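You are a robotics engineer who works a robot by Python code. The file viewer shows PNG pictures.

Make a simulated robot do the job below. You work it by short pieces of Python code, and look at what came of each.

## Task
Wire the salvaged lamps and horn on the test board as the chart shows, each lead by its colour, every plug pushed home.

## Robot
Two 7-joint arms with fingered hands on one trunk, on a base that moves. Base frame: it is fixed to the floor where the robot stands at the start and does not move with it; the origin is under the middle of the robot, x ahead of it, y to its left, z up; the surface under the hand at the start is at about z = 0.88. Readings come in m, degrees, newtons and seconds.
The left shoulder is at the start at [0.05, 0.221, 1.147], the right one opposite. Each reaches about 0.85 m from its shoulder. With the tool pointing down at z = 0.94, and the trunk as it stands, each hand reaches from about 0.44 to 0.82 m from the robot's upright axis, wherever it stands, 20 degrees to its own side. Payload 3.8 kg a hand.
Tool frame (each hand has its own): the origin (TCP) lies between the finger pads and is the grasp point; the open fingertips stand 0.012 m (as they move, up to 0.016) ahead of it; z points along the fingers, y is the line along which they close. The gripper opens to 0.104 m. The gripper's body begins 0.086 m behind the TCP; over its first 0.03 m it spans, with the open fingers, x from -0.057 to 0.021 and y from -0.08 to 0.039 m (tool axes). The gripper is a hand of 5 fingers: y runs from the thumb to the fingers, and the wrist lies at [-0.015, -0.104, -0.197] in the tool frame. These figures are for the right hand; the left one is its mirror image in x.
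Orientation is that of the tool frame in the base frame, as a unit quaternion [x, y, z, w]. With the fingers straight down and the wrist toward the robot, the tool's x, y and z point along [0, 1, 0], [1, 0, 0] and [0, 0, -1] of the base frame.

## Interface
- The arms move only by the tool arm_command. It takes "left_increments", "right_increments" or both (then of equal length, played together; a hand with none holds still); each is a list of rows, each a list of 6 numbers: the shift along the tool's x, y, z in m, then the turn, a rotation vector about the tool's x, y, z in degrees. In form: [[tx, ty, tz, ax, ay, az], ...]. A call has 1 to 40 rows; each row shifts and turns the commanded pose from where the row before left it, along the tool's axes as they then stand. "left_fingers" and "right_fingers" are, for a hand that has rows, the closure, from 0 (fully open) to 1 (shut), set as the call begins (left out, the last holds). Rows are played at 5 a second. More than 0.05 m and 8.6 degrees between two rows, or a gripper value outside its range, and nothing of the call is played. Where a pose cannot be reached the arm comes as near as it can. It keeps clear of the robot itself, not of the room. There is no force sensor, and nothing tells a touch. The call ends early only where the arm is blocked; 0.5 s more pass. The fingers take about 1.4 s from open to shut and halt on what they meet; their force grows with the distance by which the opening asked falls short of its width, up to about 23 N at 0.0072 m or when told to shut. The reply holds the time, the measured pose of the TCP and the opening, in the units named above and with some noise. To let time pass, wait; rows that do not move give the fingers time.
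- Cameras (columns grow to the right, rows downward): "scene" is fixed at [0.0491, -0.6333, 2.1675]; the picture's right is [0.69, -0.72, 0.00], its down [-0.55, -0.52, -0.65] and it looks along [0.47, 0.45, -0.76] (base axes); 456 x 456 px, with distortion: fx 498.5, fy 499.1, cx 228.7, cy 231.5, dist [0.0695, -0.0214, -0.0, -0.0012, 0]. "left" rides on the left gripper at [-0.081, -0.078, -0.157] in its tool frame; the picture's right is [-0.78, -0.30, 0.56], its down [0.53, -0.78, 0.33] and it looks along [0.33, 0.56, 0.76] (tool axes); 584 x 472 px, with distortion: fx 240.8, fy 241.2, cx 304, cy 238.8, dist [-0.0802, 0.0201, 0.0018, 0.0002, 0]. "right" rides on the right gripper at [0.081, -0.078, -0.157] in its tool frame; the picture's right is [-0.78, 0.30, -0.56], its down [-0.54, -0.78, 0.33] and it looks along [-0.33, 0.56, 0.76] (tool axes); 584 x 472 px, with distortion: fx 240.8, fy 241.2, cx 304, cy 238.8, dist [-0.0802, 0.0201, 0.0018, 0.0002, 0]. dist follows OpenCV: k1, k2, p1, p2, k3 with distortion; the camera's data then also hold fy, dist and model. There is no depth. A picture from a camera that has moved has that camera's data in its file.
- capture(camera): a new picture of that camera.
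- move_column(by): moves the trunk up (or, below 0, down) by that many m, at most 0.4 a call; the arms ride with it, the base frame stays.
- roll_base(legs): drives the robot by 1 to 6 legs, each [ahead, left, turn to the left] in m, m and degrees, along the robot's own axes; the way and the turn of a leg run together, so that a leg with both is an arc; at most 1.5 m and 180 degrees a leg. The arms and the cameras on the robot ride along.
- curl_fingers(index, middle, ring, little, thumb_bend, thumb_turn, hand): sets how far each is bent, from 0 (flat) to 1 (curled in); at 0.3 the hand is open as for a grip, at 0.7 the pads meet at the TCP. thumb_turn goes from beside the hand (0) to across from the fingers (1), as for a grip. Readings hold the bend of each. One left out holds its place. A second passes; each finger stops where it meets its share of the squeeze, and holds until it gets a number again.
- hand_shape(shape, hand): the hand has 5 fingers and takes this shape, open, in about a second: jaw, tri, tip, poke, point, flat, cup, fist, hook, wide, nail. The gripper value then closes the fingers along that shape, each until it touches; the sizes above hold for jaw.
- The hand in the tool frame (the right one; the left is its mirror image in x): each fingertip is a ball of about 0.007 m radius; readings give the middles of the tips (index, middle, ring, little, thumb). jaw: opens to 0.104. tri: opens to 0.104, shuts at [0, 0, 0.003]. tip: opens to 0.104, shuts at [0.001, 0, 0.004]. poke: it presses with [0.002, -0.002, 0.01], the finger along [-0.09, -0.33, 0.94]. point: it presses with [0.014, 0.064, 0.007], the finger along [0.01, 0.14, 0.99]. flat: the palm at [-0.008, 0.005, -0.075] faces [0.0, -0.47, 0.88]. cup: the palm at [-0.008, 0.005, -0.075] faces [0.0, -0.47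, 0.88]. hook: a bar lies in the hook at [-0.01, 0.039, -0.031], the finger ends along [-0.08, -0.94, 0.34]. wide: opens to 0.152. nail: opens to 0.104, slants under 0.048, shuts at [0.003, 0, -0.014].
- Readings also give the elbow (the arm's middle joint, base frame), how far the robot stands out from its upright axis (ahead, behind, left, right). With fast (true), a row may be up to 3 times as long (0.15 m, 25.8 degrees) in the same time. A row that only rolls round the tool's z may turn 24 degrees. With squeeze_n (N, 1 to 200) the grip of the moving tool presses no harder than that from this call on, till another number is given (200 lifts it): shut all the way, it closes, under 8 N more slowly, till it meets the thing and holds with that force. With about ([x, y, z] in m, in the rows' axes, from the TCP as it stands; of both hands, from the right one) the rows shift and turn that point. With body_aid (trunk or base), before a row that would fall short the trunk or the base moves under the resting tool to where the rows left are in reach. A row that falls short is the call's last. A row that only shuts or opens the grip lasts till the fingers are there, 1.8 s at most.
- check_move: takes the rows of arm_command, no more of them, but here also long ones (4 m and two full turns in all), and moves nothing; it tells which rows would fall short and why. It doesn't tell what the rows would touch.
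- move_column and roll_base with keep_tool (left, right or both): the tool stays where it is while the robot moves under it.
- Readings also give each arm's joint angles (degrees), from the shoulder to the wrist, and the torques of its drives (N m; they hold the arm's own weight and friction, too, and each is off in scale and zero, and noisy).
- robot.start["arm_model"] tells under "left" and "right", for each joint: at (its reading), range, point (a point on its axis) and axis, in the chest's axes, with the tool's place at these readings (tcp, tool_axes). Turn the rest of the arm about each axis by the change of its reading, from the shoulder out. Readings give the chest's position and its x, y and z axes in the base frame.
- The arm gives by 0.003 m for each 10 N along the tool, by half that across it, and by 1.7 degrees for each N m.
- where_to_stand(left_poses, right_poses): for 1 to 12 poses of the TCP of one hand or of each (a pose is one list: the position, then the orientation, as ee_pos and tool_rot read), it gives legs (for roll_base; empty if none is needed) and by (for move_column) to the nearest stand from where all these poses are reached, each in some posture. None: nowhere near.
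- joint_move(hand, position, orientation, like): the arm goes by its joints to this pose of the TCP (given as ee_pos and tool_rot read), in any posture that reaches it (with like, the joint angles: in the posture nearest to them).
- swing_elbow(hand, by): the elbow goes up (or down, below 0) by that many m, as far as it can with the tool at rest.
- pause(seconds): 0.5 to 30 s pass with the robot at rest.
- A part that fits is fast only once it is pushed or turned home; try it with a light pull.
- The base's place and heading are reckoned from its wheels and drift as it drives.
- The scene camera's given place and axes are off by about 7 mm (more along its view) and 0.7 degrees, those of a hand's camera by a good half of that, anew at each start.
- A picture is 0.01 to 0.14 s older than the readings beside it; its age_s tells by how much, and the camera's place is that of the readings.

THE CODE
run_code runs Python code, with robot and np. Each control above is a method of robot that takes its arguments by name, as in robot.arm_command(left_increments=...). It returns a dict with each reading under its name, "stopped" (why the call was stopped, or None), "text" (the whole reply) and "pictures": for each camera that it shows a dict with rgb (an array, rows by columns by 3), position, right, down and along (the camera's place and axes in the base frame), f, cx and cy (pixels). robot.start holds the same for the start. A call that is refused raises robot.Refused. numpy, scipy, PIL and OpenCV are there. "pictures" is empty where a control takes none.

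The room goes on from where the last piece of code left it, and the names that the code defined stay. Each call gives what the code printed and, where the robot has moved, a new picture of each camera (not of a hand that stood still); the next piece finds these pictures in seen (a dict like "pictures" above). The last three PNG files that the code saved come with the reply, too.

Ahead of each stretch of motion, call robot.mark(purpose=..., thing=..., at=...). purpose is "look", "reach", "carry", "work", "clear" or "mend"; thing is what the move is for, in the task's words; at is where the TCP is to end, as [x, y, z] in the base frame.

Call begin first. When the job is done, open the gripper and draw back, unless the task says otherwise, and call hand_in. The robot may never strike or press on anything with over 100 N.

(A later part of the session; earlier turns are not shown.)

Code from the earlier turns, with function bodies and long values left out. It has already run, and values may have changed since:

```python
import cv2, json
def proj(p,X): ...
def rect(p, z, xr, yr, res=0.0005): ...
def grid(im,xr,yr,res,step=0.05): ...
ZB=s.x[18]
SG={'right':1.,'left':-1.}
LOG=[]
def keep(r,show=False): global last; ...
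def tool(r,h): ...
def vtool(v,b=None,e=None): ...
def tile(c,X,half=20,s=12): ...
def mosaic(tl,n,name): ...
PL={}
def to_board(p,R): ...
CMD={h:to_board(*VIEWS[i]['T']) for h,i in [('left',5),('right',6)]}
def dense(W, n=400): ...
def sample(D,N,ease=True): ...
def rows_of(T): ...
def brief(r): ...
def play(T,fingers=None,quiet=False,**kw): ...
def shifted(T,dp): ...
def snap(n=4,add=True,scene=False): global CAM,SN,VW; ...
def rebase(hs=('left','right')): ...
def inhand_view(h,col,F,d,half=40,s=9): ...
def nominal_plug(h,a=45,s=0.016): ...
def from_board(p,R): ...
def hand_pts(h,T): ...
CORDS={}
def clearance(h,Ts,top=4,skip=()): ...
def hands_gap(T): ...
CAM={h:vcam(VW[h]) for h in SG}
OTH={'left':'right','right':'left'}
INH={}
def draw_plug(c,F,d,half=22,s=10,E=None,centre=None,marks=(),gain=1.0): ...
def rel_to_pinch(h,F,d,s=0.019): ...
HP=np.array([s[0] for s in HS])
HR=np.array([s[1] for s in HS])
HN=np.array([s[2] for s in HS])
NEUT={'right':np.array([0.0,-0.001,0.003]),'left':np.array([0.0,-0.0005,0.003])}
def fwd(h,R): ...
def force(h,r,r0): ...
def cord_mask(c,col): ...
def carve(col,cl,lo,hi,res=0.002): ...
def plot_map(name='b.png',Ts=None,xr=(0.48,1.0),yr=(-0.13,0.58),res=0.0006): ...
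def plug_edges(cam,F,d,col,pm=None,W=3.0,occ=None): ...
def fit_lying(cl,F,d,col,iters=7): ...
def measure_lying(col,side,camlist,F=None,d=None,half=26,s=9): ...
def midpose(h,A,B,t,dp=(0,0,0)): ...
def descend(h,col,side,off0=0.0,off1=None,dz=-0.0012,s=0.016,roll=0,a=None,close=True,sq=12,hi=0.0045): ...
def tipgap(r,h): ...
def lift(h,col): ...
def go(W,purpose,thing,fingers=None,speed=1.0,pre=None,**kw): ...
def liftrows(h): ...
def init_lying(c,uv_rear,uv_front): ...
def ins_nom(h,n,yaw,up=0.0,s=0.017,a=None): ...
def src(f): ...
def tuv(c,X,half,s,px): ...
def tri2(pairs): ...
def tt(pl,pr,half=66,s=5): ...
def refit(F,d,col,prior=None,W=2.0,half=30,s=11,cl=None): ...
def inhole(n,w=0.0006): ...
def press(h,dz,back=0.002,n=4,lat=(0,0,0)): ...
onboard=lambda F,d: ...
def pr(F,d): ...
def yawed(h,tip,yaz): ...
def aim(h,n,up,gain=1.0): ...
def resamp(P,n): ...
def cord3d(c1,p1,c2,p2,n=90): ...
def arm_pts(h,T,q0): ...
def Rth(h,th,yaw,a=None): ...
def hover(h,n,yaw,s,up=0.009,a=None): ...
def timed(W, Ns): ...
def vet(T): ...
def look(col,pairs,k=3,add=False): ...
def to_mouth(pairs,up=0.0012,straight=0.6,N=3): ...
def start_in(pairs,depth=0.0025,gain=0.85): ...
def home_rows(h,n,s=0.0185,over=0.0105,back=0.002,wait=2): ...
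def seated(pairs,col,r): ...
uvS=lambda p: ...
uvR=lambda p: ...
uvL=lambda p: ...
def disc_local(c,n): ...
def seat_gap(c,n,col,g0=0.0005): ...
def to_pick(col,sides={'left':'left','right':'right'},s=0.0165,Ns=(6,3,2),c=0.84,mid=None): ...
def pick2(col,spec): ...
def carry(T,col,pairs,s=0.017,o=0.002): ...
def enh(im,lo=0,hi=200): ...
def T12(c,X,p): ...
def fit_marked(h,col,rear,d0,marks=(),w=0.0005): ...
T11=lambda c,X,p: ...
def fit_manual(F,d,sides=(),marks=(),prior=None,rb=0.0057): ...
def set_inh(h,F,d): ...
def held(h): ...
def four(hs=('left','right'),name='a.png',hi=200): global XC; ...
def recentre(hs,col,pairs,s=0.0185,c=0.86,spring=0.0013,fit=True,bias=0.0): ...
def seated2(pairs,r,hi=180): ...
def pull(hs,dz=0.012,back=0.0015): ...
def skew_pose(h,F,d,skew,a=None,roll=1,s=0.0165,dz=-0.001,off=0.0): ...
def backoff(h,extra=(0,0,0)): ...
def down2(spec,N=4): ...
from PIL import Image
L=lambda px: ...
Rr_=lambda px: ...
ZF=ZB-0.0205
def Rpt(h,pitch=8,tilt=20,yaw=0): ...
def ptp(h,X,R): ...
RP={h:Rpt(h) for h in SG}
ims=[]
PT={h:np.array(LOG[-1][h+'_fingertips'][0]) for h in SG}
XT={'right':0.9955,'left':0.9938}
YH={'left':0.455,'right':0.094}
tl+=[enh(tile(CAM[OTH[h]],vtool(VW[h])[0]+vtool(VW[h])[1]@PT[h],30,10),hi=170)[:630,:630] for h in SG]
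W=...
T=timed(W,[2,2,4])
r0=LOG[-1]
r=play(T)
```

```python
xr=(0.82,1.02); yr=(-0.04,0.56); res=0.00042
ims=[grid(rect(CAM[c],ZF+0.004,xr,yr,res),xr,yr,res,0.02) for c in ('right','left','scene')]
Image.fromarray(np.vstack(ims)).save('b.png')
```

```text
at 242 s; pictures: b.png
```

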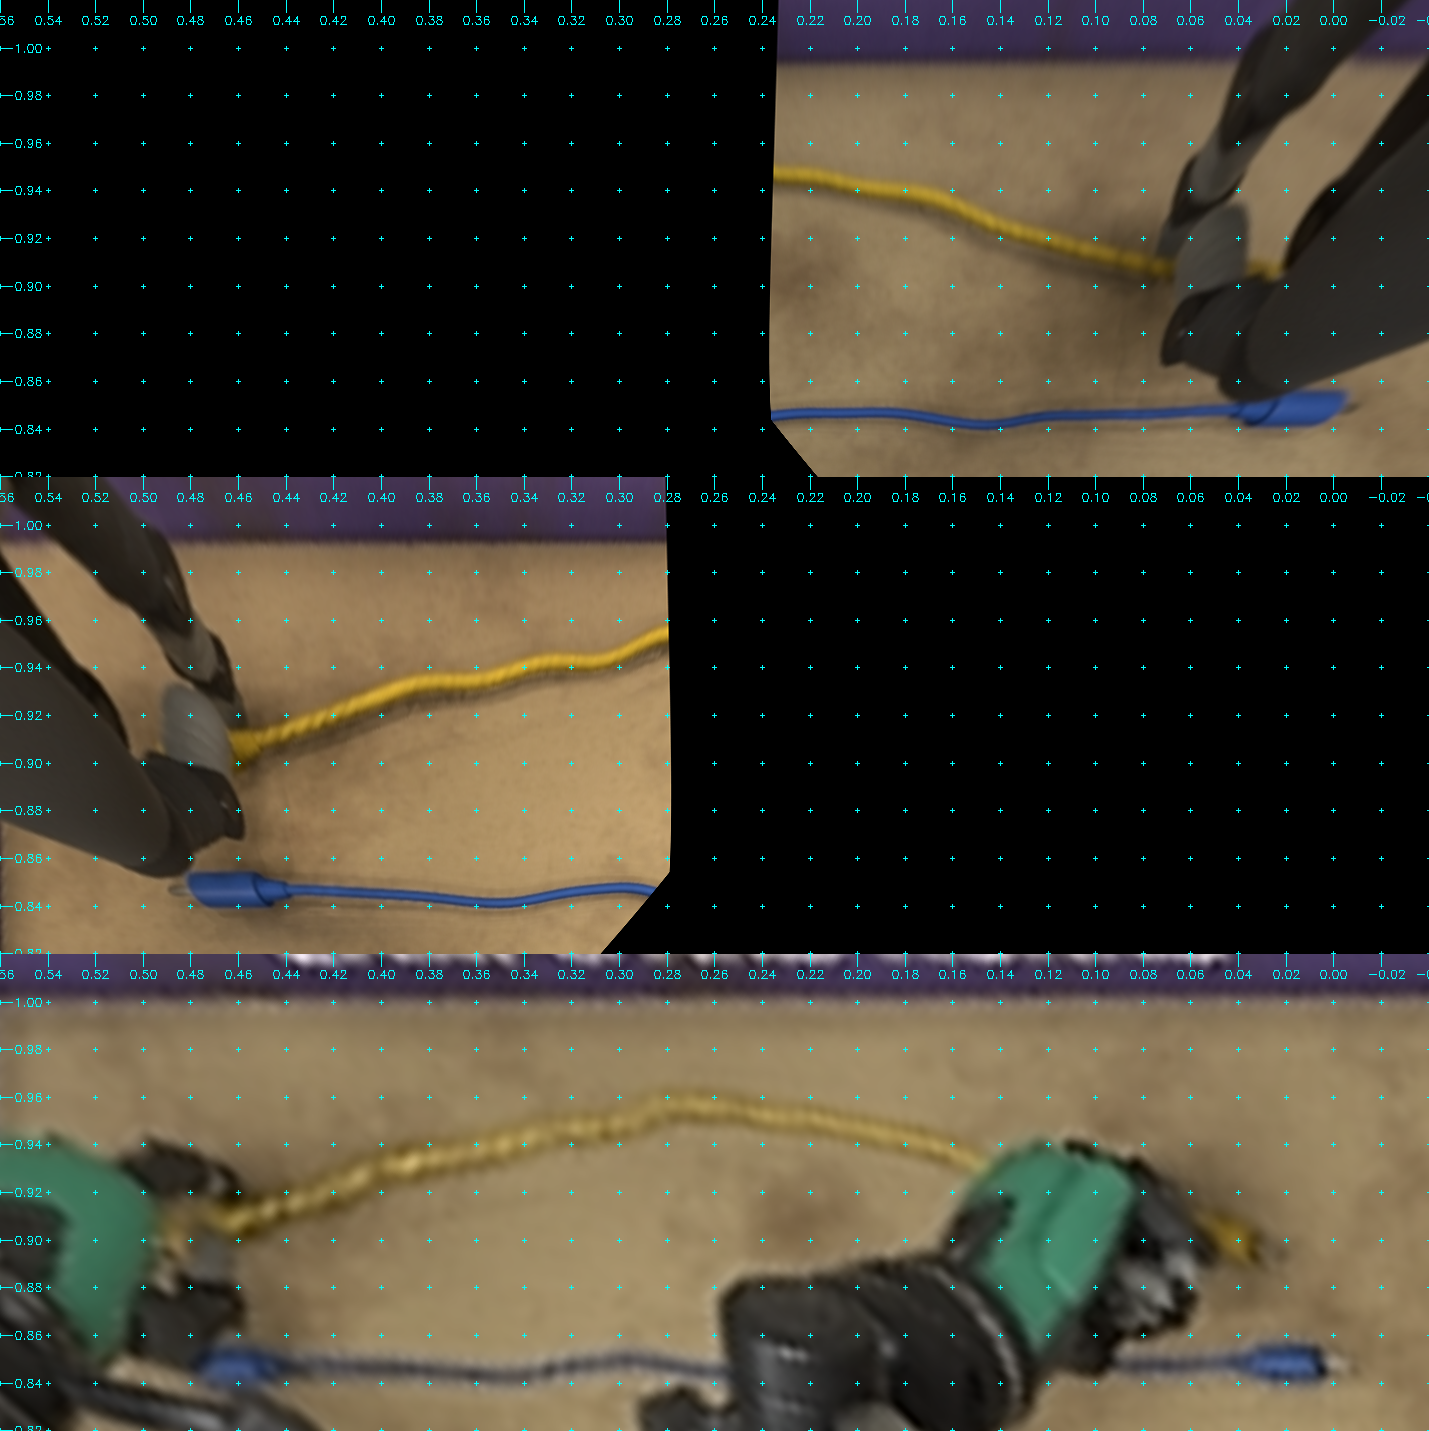

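```python
azd=lambda a:np.array([np.cos(np.radians(a)),np.sin(np.radians(a)),0])
PL['yellow','right']=(np.array([0.898,0.033,ZB-0.015]),azd(-102)); PL['yellow','left']=(np.array([0.898,0.490,ZB-0.015]),azd(104))
SK={'left':9,'right':7}; AH={'left':43,'right':43}
G={h:skew_pose(h,*PL['yellow',h],SK[h],dz=-0.001) for h in SG}
for h in SG: print(h,G[h][0],G[h][1][:,1].round(2),clearance(h,G[h],3))
W={h:[shifted(CMD[h],[0.003,0,0.008]),shifted(G[h],[0,0,0.04])] for h in SG}
T=timed(W,[1,5]); vet(T)
print(robot.check_move(**{h+'_increments':rows_of([CMD[h],W[h][-1],shifted(G[h],[0,0,-0.003])]) for h in SG})['text'])
```

```text
right [0.9037 0.0526 0.8997] [ 1.   -0.09  0.02] [(-2, 'tray', 'thumb'), (56, 'cord green', 'wrist'), (57, 'wall', 'index')]
left [0.9042 0.4705 0.8997] [1.   0.09 0.02] [(-2, 'tray', 'thumb'), (56, 'wall', 'index'), (69, 'cord green', 'wrist')]
right max step 0.016 5.8 [(9, 'tray', 'thumb', 0), (40, 'cord green', 'camera', 0), (59, 'wall', 'index', 4), (73, 'board', 'thumb', 0)]
left max step 0.016 5.8 [(9, 'tray', 'thumb', 0), (58, 'cord green', 'camera', 0), (58, 'wall', 'index', 4), (65, 'cord grey', 'wrist', 0)]
hands (0.011, 6, 'camera', 'camera')
in reach
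every row is in reach
left fingertips at the last pose, as now bent (base frame): [[0.97, 0.462, 0.89], [0.9, 0.43, 0.945], [0.897, 0.436, 0.96], [0.897, 0.441, 0.971], [0.94, 0.436, 0.904]]
right fingertips at the last pose, as now bent (base frame): [[0.967, 0.053, 0.888], [0.898, 0.085, 0.943], [0.895, 0.079, 0.958], [0.894, 0.075, 0.97], [0.937, 0.079, 0.903]]
at 242 s; pictures: scene
```

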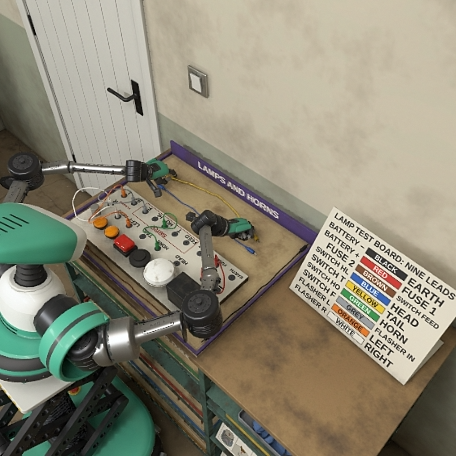

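```python
robot.mark(purpose='reach',thing='yellow lead plugs',at=[float(v) for v in from_board(*G['right'])[0]])
r=play(T,quiet=True)
for h in ('right','left'): r=keep(robot.hand_shape(shape='tip',hand=h))
brief(r); snap(add=False,scene=True); tl=[]
for h in SG: tl+=measure_lying('yellow',h,[CAM[h]],half=40,s=8)
mosaic(tl,2,'a.png')
```

```text
t 245.5 stopped None chest [0.206, 0.2455, 1.0651]
right pos [0.9038 0.0525 0.9406] err mm [ 0.1 -0.1  0.9] deg 0.59 open 0.0985 q [115, 8, -107, 49, -130, 86, -147] elbow [0.54, 0.01, 1.1] tips [-0.0002, 0.0576, 0.0025] [0.0, -0.0603, 0.0007]
left pos [0.9058 0.4696 0.9404] err mm [ 1.6 -0.9  0.7] deg 0.18 open 0.0991 q [116, 11, -108, 51, 50, -84, 32] elbow [0.53, 0.5, 1.11] tips [0.0004, 0.0584, 0.0028] [-0.0009, -0.0556, 0.0028]
right sockets [] e [0. 0. 0.] [0. 0. 0.] rms None | true-cmd [-0.2 -0.1  0.8] [-0.41 -0.   -0.39]
left sockets [] e [0. 0. 0.] [0. 0. 0.] rms None | true-cmd [ 1.5 -1.7  1.8] [ 0.17 -0.01 -0.19]
yellow right [0.8954 0.0354 0.8971] az -107.6 moved [-2.6  2.4 -0. ] [40] [0.17 0.43 0.15 0.67 0.25] 0.16
yellow left [0.8968 0.4837 0.8971] az 107.3 moved [-1.2 -6.3 -0. ] [40] [0.18 0.44 0.15 0.7  0.27] 0.22
at 245 s; pictures: scene, right, left, a.png
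```

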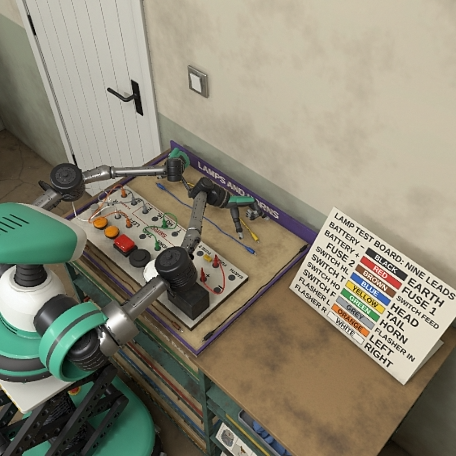

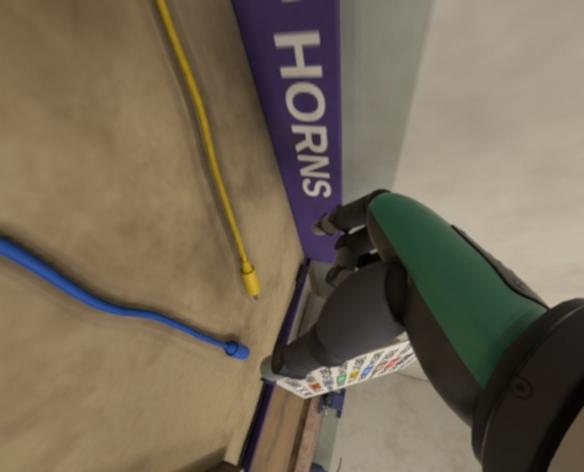

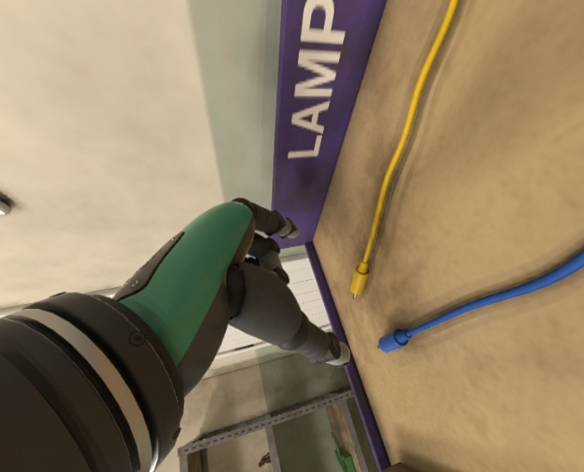

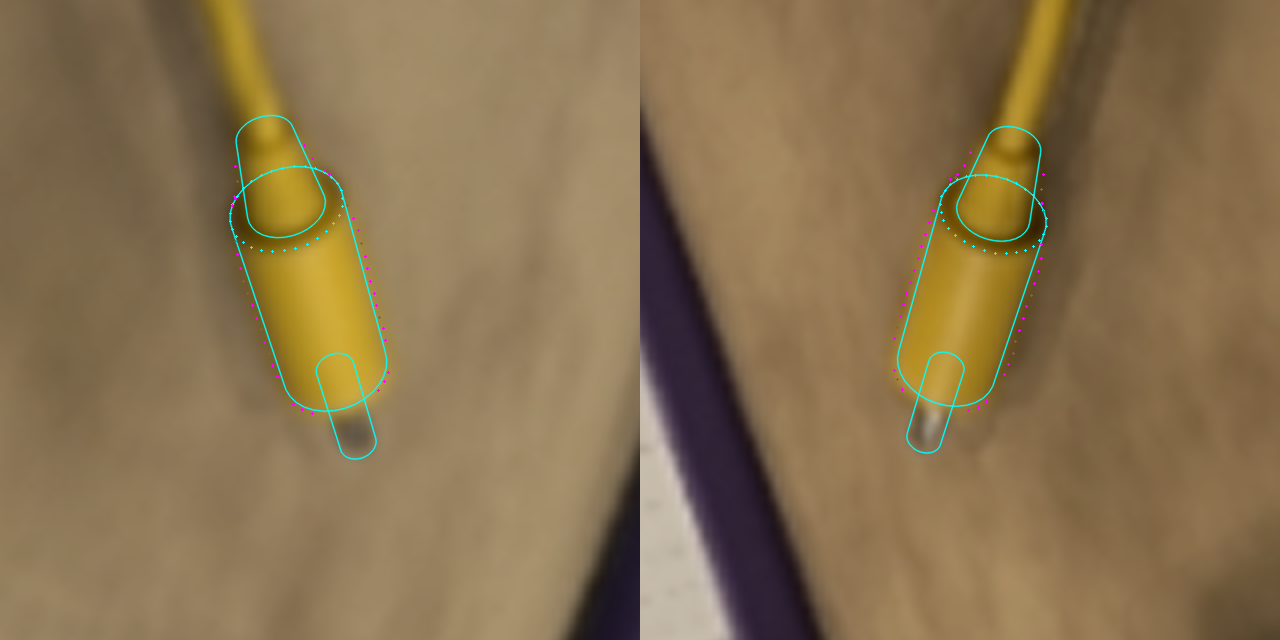

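```python
for h in SG:
    f=fit_lying([CAM[h]],*PL['blue',h],'blue'); print('blue',h,((f['F']-PL['blue',h][0])*1e3).round(1),f['n'])
    f=fit_lying([CAM['scene']],*PL['yellow',h],'yellow'); print('yellow scene',h,((f['F']-PL['yellow',h][0])*1e3).round(1),f['n'])
    f=fit_lying([CAM['scene']],*PL['blue',h],'blue'); print('blue scene',h,((f['F']-PL['blue',h][0])*1e3).round(1),f['n'])
print('now',hands_gap({h:[CMD[h]] for h in SG}))
for sk in (6,10,13):
    G={h:skew_pose(h,*PL['yellow',h],sk,dz=-0.0033) for h in SG}
    print(sk,hands_gap({h:[G[h]] for h in SG}),robot.check_move(**{h+'_increments':rows_of([CMD[h],shifted(G[h],[0,0,0.02]),G[h]]) for h in SG})['text'][:300].split('\nleft fingertips')[0])
print([ (r_['clock'],hands_gap({h:[to_board(*tool(r_,h))] for h in SG})) for r_ in LOG if 125<r_['clock']<203 and r_['left_ee_pos'][0]>0.85])
```

```text
blue right [ 0.4  1.  -0. ] [40]
yellow scene right [1.2 0.2 0. ] [40]
blue scene right [0.9 0.5 0. ] [40]
blue left [ 0.6 -1.7 -0. ] [40]
yellow scene left [-10.   -7.9   0. ] [14]
blue scene left [ 1.  -2.3  0. ] [40]
now (0.011, 0, 'camera', 'camera')
6 (-0.01, 0, 'camera', 'camera') every row is in reach
10 (-0.003, 0, 'camera', 'camera') every row is in reach
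13 (0.004, 0, 'camera', 'camera') every row is in reach
[(130.4, (0.041, 0, 'camera', 'camera')), (131.7, (0.043, 0, 'camera', 'camera')), (133.5, (0.042, 0, 'camera', 'camera')), (134.8, (0.034, 0, 'camera', 'camera')), (169.9, (0.031, 0, 'camera', 'camera')), (171.2, (0.032, 0, 'camera', 'camera')), (172.3, (0.032, 0, 'camera', 'camera')), (173.7, (0.023, 0, 'camera', 'camera')), (199.3, (0.062, 0, 'camera', 'camera')), (200.6, (0.065, 0, 'camera', 'camera')), (201.7, (0.065, 0, 'camera', 'camera'))]
at 245 s; pictures: scene
```

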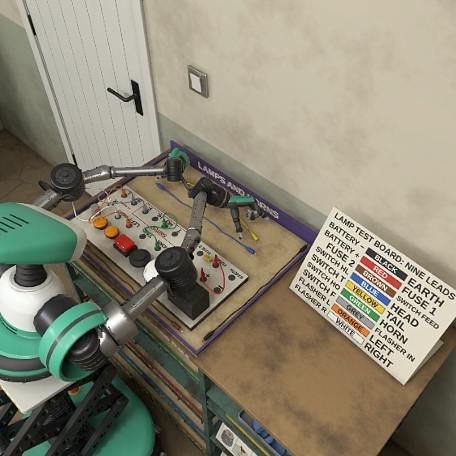

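```python
print(HP[HN=='camera'],HR[HN=='camera'])
X=(CAM['left']['position']+CAM['right']['position'])/2; print(CAM['left']['position'],CAM['right']['position'])
im=tile(CAM['scene'],X,30,16); uv0=proj(CAM['scene'],X)
for h in SG:
    for P_,r_ in zip(hand_pts(h,vtool(VW[h]))[HN=='camera'],HR[HN=='camera']):
        q=(proj(CAM['scene'],P_)-uv0+30)*16; cv2.circle(im,tuple(q.astype(int).tolist()),int(r_/np.linalg.norm(P_-CAM['scene']['position'])*498*16),(0,255,255),1)
Image.fromarray(im).save('a.png')
for a,b in ((14,14),(15,10),(16,8),(14,12),(12,15)):
    G={'left':skew_pose('left',*PL['yellow','left'],a,dz=-0.0033),'right':skew_pose('right',*PL['yellow','right'],b,dz=-0.0033)}
    print(a,b,hands_gap({h:[G[h]] for h in SG}))
```

```text
[[ 0.084  -0.084  -0.165 ]
 [ 0.0627 -0.0843 -0.1667]
 [ 0.0413 -0.0847 -0.1683]
 [ 0.02   -0.085  -0.17  ]] [0.019  0.0153 0.0117 0.008 ]
[0.8408 0.2881 0.9916] [0.8444 0.2217 0.9833]
14 14 (0.006, 0, 'camera', 'camera')
15 10 (0.006, 0, 'camera', 'camera')
16 8 (0.01, 0, 'camera', 'camera')
14 12 (0.004, 0, 'camera', 'camera')
12 15 (0.006, 0, 'camera', 'camera')
at 245 s; pictures: a.png
```

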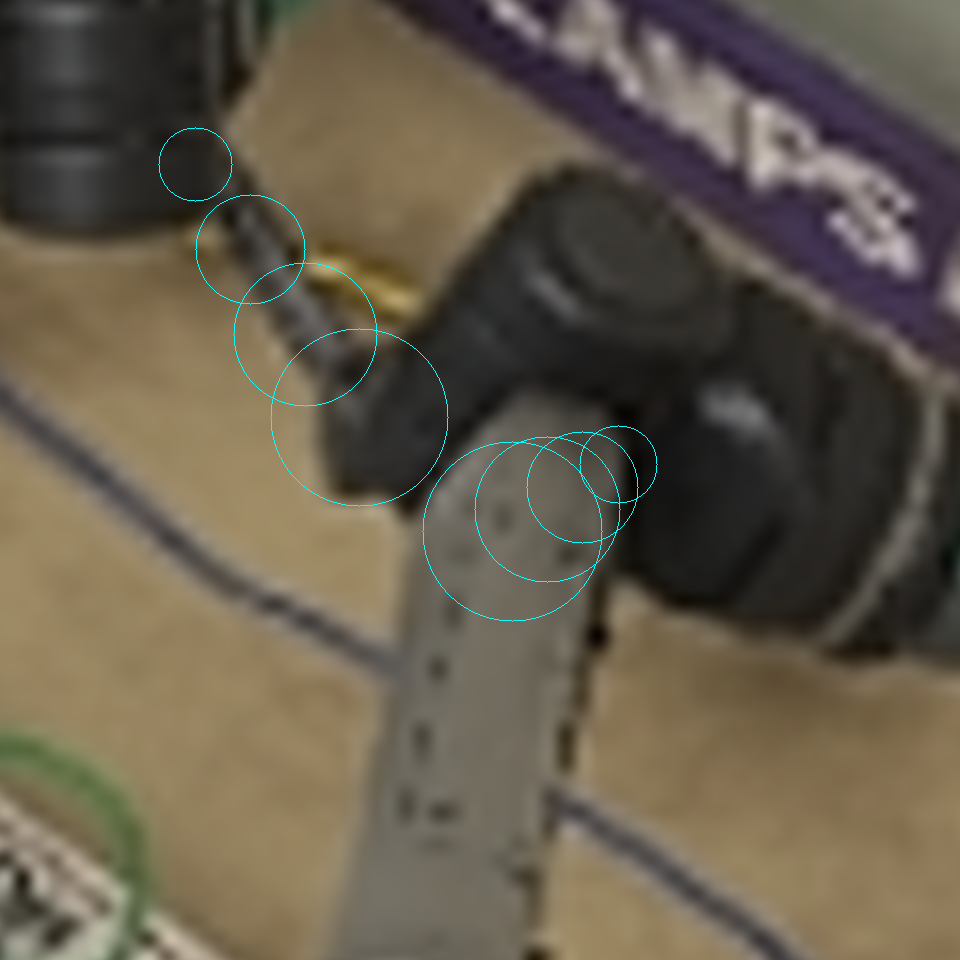

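```python
PL['yellow','right']=(PL['yellow','right'][0]+[-0.0002,-0.0005,0],PL['yellow','right'][1])
PL['yellow','left']=(PL['yellow','left'][0]+[-0.0003,0.0008,0],PL['yellow','left'][1])
OLD={('yellow',h):PL['yellow',h] for h in SG}
AH={'left':42,'right':46}; SK={'left':14,'right':9}
G={h:skew_pose(h,*PL['yellow',h],SK[h],dz=-0.001) for h in SG}
print(hands_gap({h:[G[h]] for h in SG}),{h:clearance(h,G[h],3) for h in SG})
rebase()
T=timed({h:[shifted(G[h],[0,0,0.022])] for h in SG},[5]); 
if vet(T):
    r=play(T,{h:0.84 for h in SG}); snap(add=False); tl=[]
    for h in SG: tl+=measure_lying('yellow',h,[CAM[h]],half=40,s=8)
    mosaic(tl,2,'a.png')
```

```text
(0.009, 0, 'camera', 'camera') {'right': [(-2, 'tray', 'thumb'), (55, 'wall', 'index'), (65, 'cord green', 'wrist')], 'left': [(-2, 'tray', 'thumb'), (59, 'wall', 'index'), (62, 'cord green', 'wrist')]}
right max step 0.006 0.9 [(20, 'tray', 'thumb', 3), (57, 'wall', 'index', 3), (77, 'cord green', 'wrist', 2), (87, 'room', 'index', 3)]
left max step 0.006 0.3 [(20, 'tray', 'thumb', 3), (58, 'wall', 'index', 0), (74, 'board', 'camera', 3), (74, 'cord green', 'wrist', 3)]
hands (0.007, 2, 'camera', 'camera')
in reach
t 247.0 stopped None chest [0.2081, 0.2454, 1.0648]
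right pos [0.9036 0.0525 0.9216] err mm [ 1.  -1.2 -0.3] deg 0.47 open 0.0226 q [114, 8, -106, 47, -129, 86, -144] elbow [0.54, 0.02, 1.09] tips [0.0018, 0.0113, 0.0019] [0.0013, -0.0134, 0.0001]
left pos [0.9042 0.4651 0.9215] err mm [ 0.7  0.  -0.2] deg 0.39 open 0.0223 q [116, 12, -111, 54, 51, -82, 35] elbow [0.54, 0.5, 1.1] tips [-0.0005, 0.0157, 0.0044] [-0.0002, -0.0224, 0.0024]
right sockets [] e [0. 0. 0.] [0. 0. 0.] rms None | true-cmd [ 0.5 -0.7 -0.7] [0.14 0.08 0.47]
left sockets [] e [0. 0. 0.] [0. 0. 0.] rms None | true-cmd [ 0.1 -0.4 -0.1] [-0.14 -0.22  0.33]
yellow right [0.8955 0.0355 0.8971] az -107.4 moved [ 0.4  0.6 -0. ] [40] [0.17 0.48 0.15 0.69 0.25] 0.16
yellow left [0.8964 0.4833 0.8971] az 106.7 moved [-0.1 -1.1 -0. ] [40] [0.23 0.53 0.15 0.86 0.29] 0.21
at 247 s; pictures: scene, right, left, a.png
```

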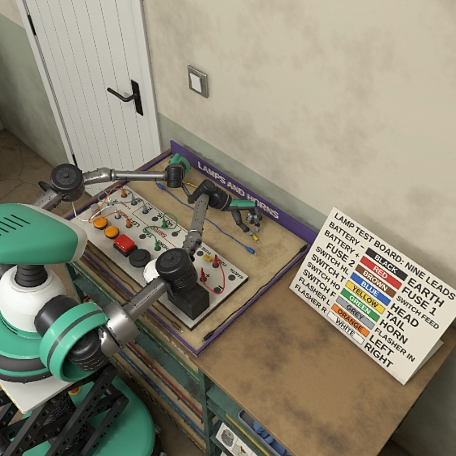

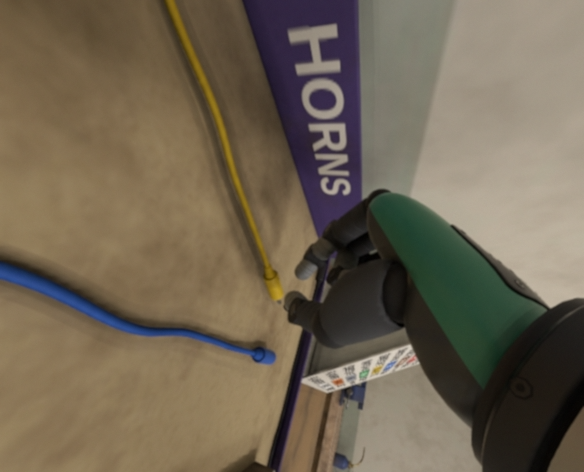

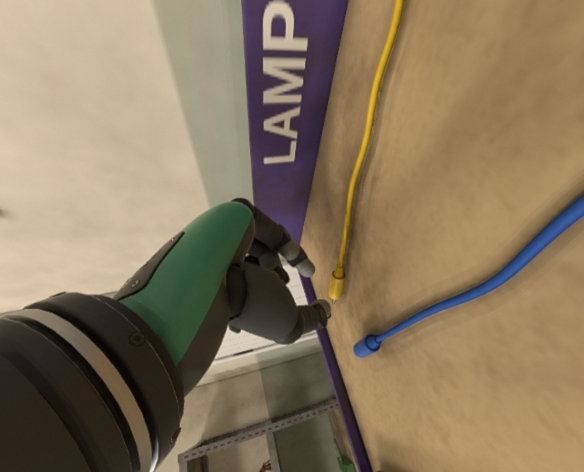

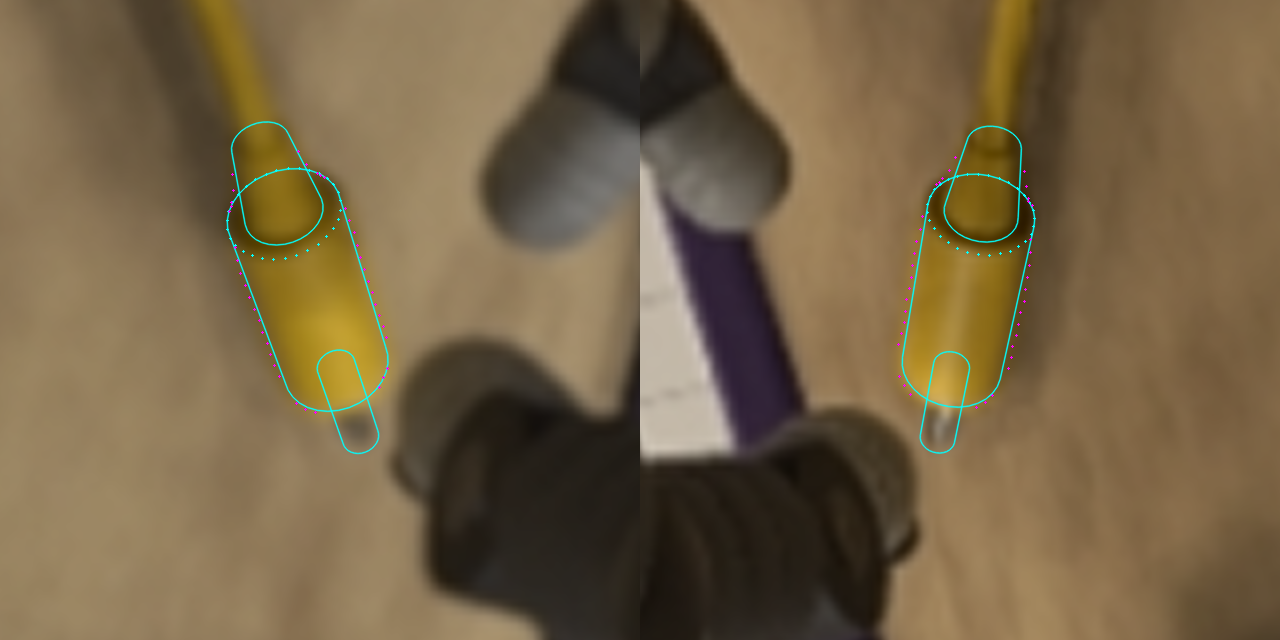

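```python
rc=robot.capture(camera='scene'); print(rc.get('right_fingertips'),rc.get('left_fingertips')); print(list(rc.keys()))
rc=robot.check_move(right_increments=[[0,0,0,0,0,0]],left_increments=[[0,0,0,0,0,0]]); print(rc['text'], rc.get('right_fingertips'))
print([(r_['clock'],r_['right_fingertips'][0],r_['right_fingertips'][4],r_['left_fingertips'][0],r_['left_fingertips'][4]) for r_ in LOG if 125<r_['clock']<203 and r_['left_ee_pos'][0]>0.85])
```

```text
None None
['stopped', 'text', 'taken', 'pictures']
every row is in reach
left fingertips at the last pose, as now bent (base frame): [[0.92, 0.466, 0.919], [0.901, 0.433, 0.96], [0.897, 0.437, 0.978], [0.896, 0.439, 0.99], [0.883, 0.463, 0.919]]
right fingertips at the last pose, as now bent (base frame): [[0.914, 0.048, 0.919], [0.902, 0.078, 0.962], [0.897, 0.073, 0.979], [0.896, 0.07, 0.992], [0.888, 0.052, 0.919]] None
[(130.4, [-0.0003, 0.0141, 0.0037], [-0.0009, -0.0159, 0.0031], [-0.0009, 0.0147, 0.0036], [-0.0001, -0.0167, 0.0031]), (131.7, [-0.0003, 0.0141, 0.0037], [-0.0011, -0.0149, 0.0017], [0.0005, 0.0146, 0.0041], [0.0006, -0.0161, 0.0026]), (133.5, [0.0014, 0.0106, 0.0036], [-0.0008, -0.0099, 0.0036], [-0.0003, 0.0107, 0.0054], [0.0008, -0.01, 0.0025]), (134.8, [0.0014, 0.0106, 0.0036], [-0.0009, -0.0111, 0.0023], [-0.0008, 0.01, 0.0053], [0.0003, -0.0105, 0.0032]), (169.9, [0.0016, 0.0163, 0.0042], [0.0002, -0.0155, 0.003], [-0.0014, 0.0151, 0.004], [0.0009, -0.0159, 0.0032]), (171.2, [-0.0001, 0.0156, 0.0036], [-0.0017, -0.0158, 0.0031], [0.0002, 0.0158, 0.0045], [0.0011, -0.0154, 0.0029]), (172.3, [0.0008, 0.0117, 0.0036], [-0.0013, -0.0091, 0.0029], [-0.001, 0.011, 0.0046], [0.0005, -0.0095, 0.0034]), (173.7, [0.0008, 0.0113, 0.0045], [-0.0003, -0.0104, 0.0031], [-0.0006, 0.0105, 0.005], [0.0001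, -0.0122, 0.0023]), (199.3, [-0.0006, 0.0152, 0.0045], [-0.0005, -0.0155, 0.003], [0.0006, 0.0146, 0.0041], [0.0002, -0.0149, 0.0028]), (200.6, [0.0003, 0.0157, 0.0039], [-0.001, -0.0148, 0.0027], [0.0006, 0.0146, 0.0041], [0.001, -0.0141, 0.0031]), (201.7, [0.0003, 0.0107, 0.0042], [-0.0004, -0.0106, 0.0024], [-0.0001, 0.0123, 0.0047], [-0.0002, -0.009, 0.0015])]
at 247 s; pictures: scene
```

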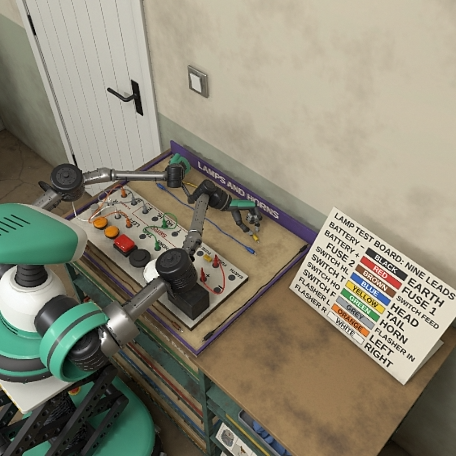

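```python
snap(add=False); tl=[]
for h in SG:
    p,R=vtool(VW[h]); X=p+R@NEUT[h]; im=enh(tile(CAM[h],X,36,9),hi=150); uv0=proj(CAM[h],X)
    for P_ in ([0,0.0155,0.004],[0,-0.0158,0.003]):
        Y=p+R@np.array(P_); q=(proj(CAM[h],Y)-uv0+36)*9; cv2.circle(im,tuple(q.astype(int).tolist()),int(0.007/np.linalg.norm(Y-CAM[h]['position'])*241*9),(0,255,255),1)
    tl.append(im)
mosaic(tl,2,'a.png')
```

```text
right sockets [] e [0. 0. 0.] [0. 0. 0.] rms None | true-cmd [ 0.5 -0.7 -0.7] [0.14 0.08 0.47]
left sockets [] e [0. 0. 0.] [0. 0. 0.] rms None | true-cmd [ 0.1 -0.4 -0.1] [-0.14 -0.22  0.33]
at 247 s; pictures: a.png
```

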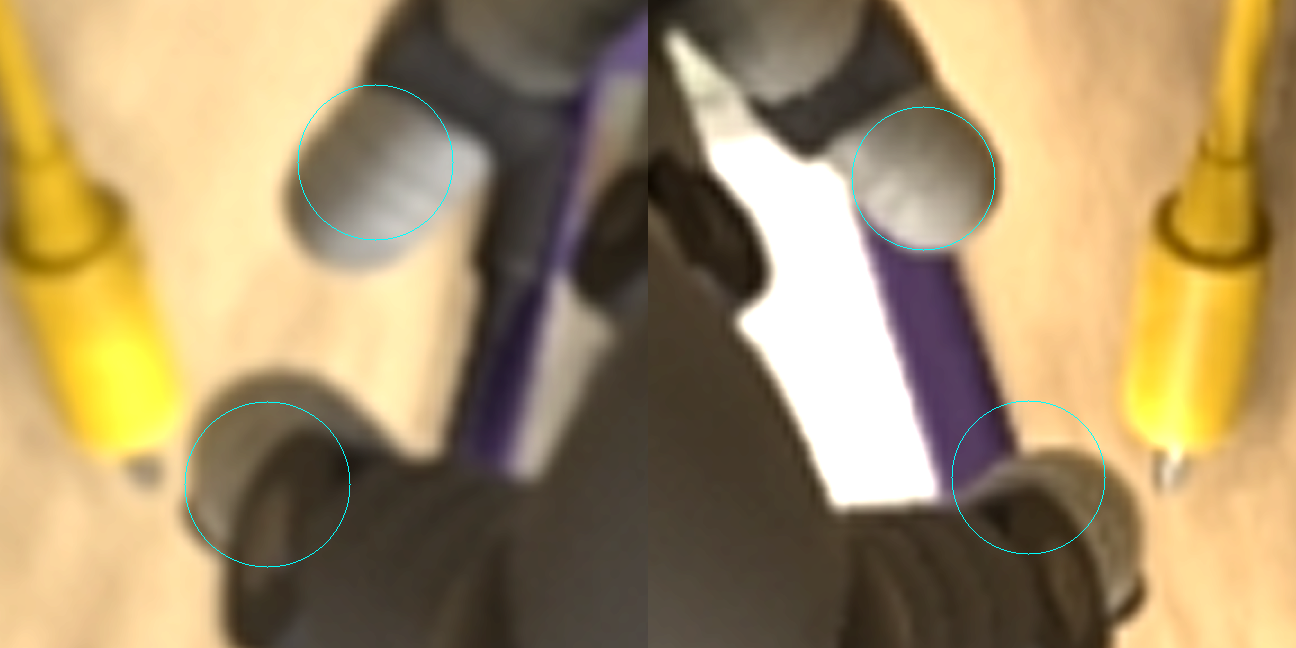

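```python
for h in SG: PL['yellow',h]=((PL['yellow',h][0]+OLD['yellow',h][0])/2,PL['yellow',h][1])
rebase()
G={h:skew_pose(h,*PL['yellow',h],SK[h],dz=-0.001) for h in SG}
T=timed({h:[shifted(G[h],[0,0,0.014])] for h in SG},[2])
r=play(T); print({h:tipgap(r,h) for h in SG})
```

```text
t 247.9 stopped None chest [0.2081, 0.2455, 1.0648]
right pos [0.9025 0.0536 0.9147] err mm [-0.2 -0.4  0.8] deg 0.14 open 0.0163 q [113, 7, -107, 46, -129, 85, -144] elbow [0.54, 0.02, 1.09] tips [-0.0003, 0.015, 0.0036] [0.0004, -0.0164, 0.0031]
left pos [0.9026 0.4651 0.9131] err mm [-0.7  0.7 -0.6] deg 0.07 open 0.0156 q [115, 12, -111, 55, 50, -82, 35] elbow [0.53, 0.5, 1.1] tips [-0.0012, 0.0155, 0.0042] [-0.0002, -0.0158, 0.0027]
{'right': 31.4, 'left': 31.4}
at 248 s; pictures: scene, right, left
```

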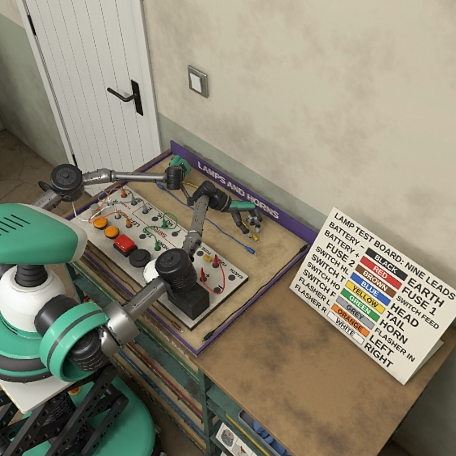

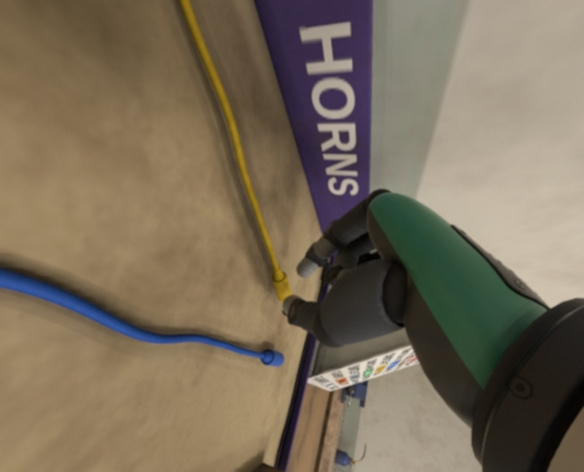

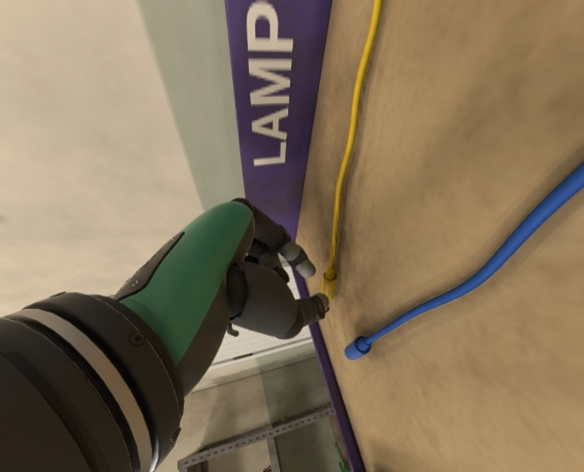

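```python
def pick3(col,spec,inw=0.0,N=3,sq=9,up=1.0):
    rebase(list(spec)); T={}; G={}
    for h,(col,side,s,dz,off) in spec.items():
        G[h]=skew_pose(h,*PL[col,side],SK.get(h,0),dz=dz,s=s,off=off); hgt=CMD[h][0][2]-G[h][0][2]
        T[h]=sample(dense([CMD[h],shifted(G[h],[0,0,min(0.012,hgt*0.65)]),G[h]]),N)
    r0=LOG[-1]; r=play(T,quiet=True); ok=True
    for h in spec:
        p,R=to_board(*tool(r,h)); f=force(h,r,r0)[0]; print(h,'down: err',((p-G[h][0])*1e3).round(1),'tips',r[h+'_fingertips'][0],r[h+'_fingertips'][4],'force',f,'elbow',np.round(r[h+'_elbow'],3))
        if not -9<f[2]<-1.5: ok=False
    if not ok: print('tips not seated as expected'); snap(add=False); mosaic([inhand_view(h,col,*PL[col,spec[h][1]],half=40,s=8) for h in spec],2,'a.png'); return None
    return close_lift(col,spec,inw,sq,up)
def close_lift(col,spec,inw=0.0,sq=9,up=1.0):
    r=play({h:[CMD[h]]*4 for h in spec},{h:1.0 for h in spec},squeeze_n=sq,quiet=True); print('closed',{h:tipgap(r,h) for h in spec})
    robot.mark(purpose='carry',thing=col+' lead',at=[float(x) for x in from_board(*CMD[next(iter(spec))])[0]+[0,0,0.03]])
    T={h:[CMD[h]]+[shifted(CMD[h],-PL[col,spec[h][1]][1]*b*inw+[0,0,z*up]) for b,z in ((0,0.005),(0.001,0.012),(0.003,0.021),(0.006,0.032))] for h in spec}
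    r=play(T,quiet=True); print('lifted',{h:tipgap(r,h) for h in spec}); snap(add=False); tl=[]
    for h in spec:
        INH.pop(h,None); F,d=nominal_plug(h,AH[h],spec[h][2]); tl.append(draw_plug(CAM[h],F+[0,0,-0.003],d,36,9))
    mosaic(tl,2,'a.png'); return r
snap(add=False)
r=pick3('yellow',{h:('yellow',h,0.0165,-0.0033,0.0005) for h in SG})
```

```text
right sockets [] e [0. 0. 0.] [0. 0. 0.] rms None | true-cmd [ 0.3 -0.5  0.9] [ 0.06  0.03 -0.16]
left sockets [] e [0. 0. 0.] [0. 0. 0.] rms None | true-cmd [-0.5  0.4 -0.6] [ 0.04 -0.03 -0.02]
right down: err [-1.1  1.9  2.1] tips [-0.0003, 0.015, 0.0036] [-0.0018, -0.0158, 0.0029] force [ 0.7 -0.5 -5.8] elbow [0.54  0.02  1.081]
left down: err [ 0.6 -1.5  2.9] tips [0.0, 0.0154, 0.0035] [0.0014, -0.0162, 0.0034] force [-0.2  0.7 -3. ] elbow [0.535 0.502 1.092]
closed {'right': 20.8, 'left': 22.7}
lifted {'right': 21.0, 'left': 22.8}
right sockets [] e [0. 0. 0.] [0. 0. 0.] rms None | true-cmd [-0.6  0.5  0.2] [ 0.02 -0.08 -0.08]
left sockets [] e [0. 0. 0.] [0. 0. 0.] rms None | true-cmd [ 0.7 -0.7  1.4] [ 0.05 -0.01  0.01]
at 251 s; pictures: scene, right, left, a.png
```

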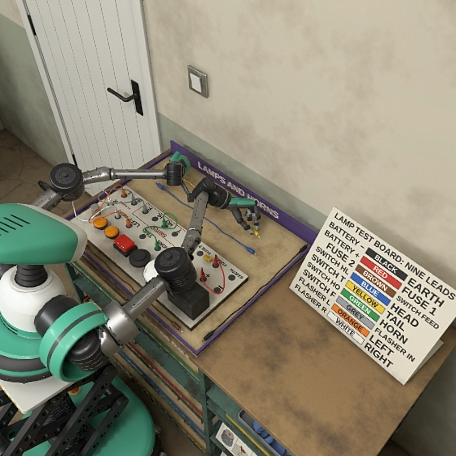

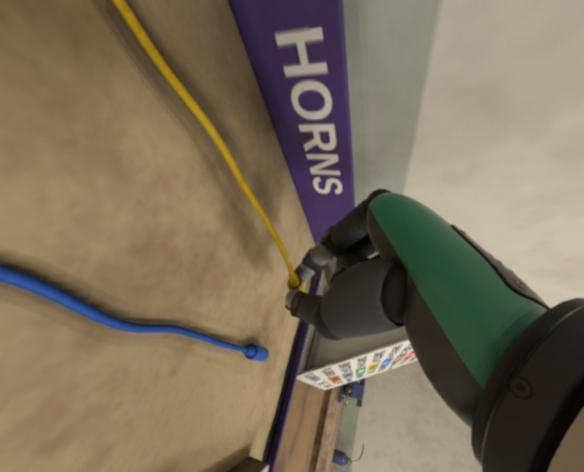

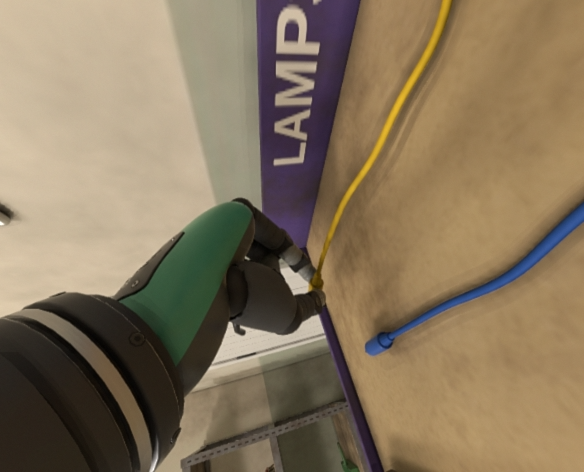

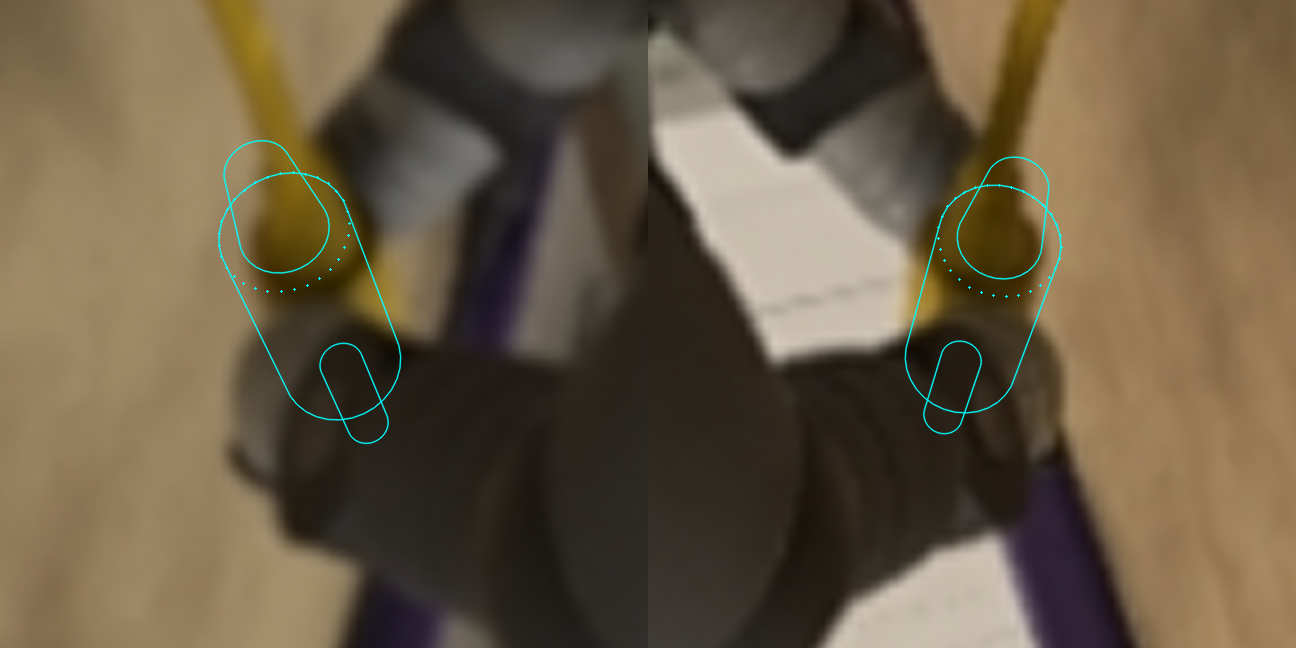

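```python
snap(add=False,scene=True)
def overlay(c,X,half,s,cols=None,name=None):
    im=tile(c,X,half,s); uv0=proj(c,X)
    for n,C in CORDS.items():
        if cols and n not in cols: continue
        for P_ in C:
            q=(proj(c,P_)-uv0+half)*s
            if np.all(np.abs(q)<1e4): cv2.circle(im,tuple(q.astype(int).tolist()),2,(0,255,255),-1)
    if name: Image.fromarray(im).save(name)
    return im
overlay(CAM['scene'],np.array([0.66,0.36,0.94]),55,11,name='a.png')
print(CORDS.keys()); print(CORDS['green'][::4].round(3))
```

```text
right sockets [] e [0. 0. 0.] [0. 0. 0.] rms None | true-cmd [-0.6  0.5  0.2] [ 0.02 -0.08 -0.08]
left sockets [] e [0. 0. 0.] [0. 0. 0.] rms None | true-cmd [ 0.7 -0.7  1.4] [ 0.05 -0.01  0.01]
dict_keys(['green', 'white', 'orange', 'grey', 'red'])
[[0.632 0.234 0.936]
 [0.632 0.238 0.934]
 [0.632 0.238 0.942]
 ...
 [0.74  0.244 0.92 ]
 [0.742 0.234 0.934]
 [0.742 0.244 0.914]]
at 251 s; pictures: a.png
```

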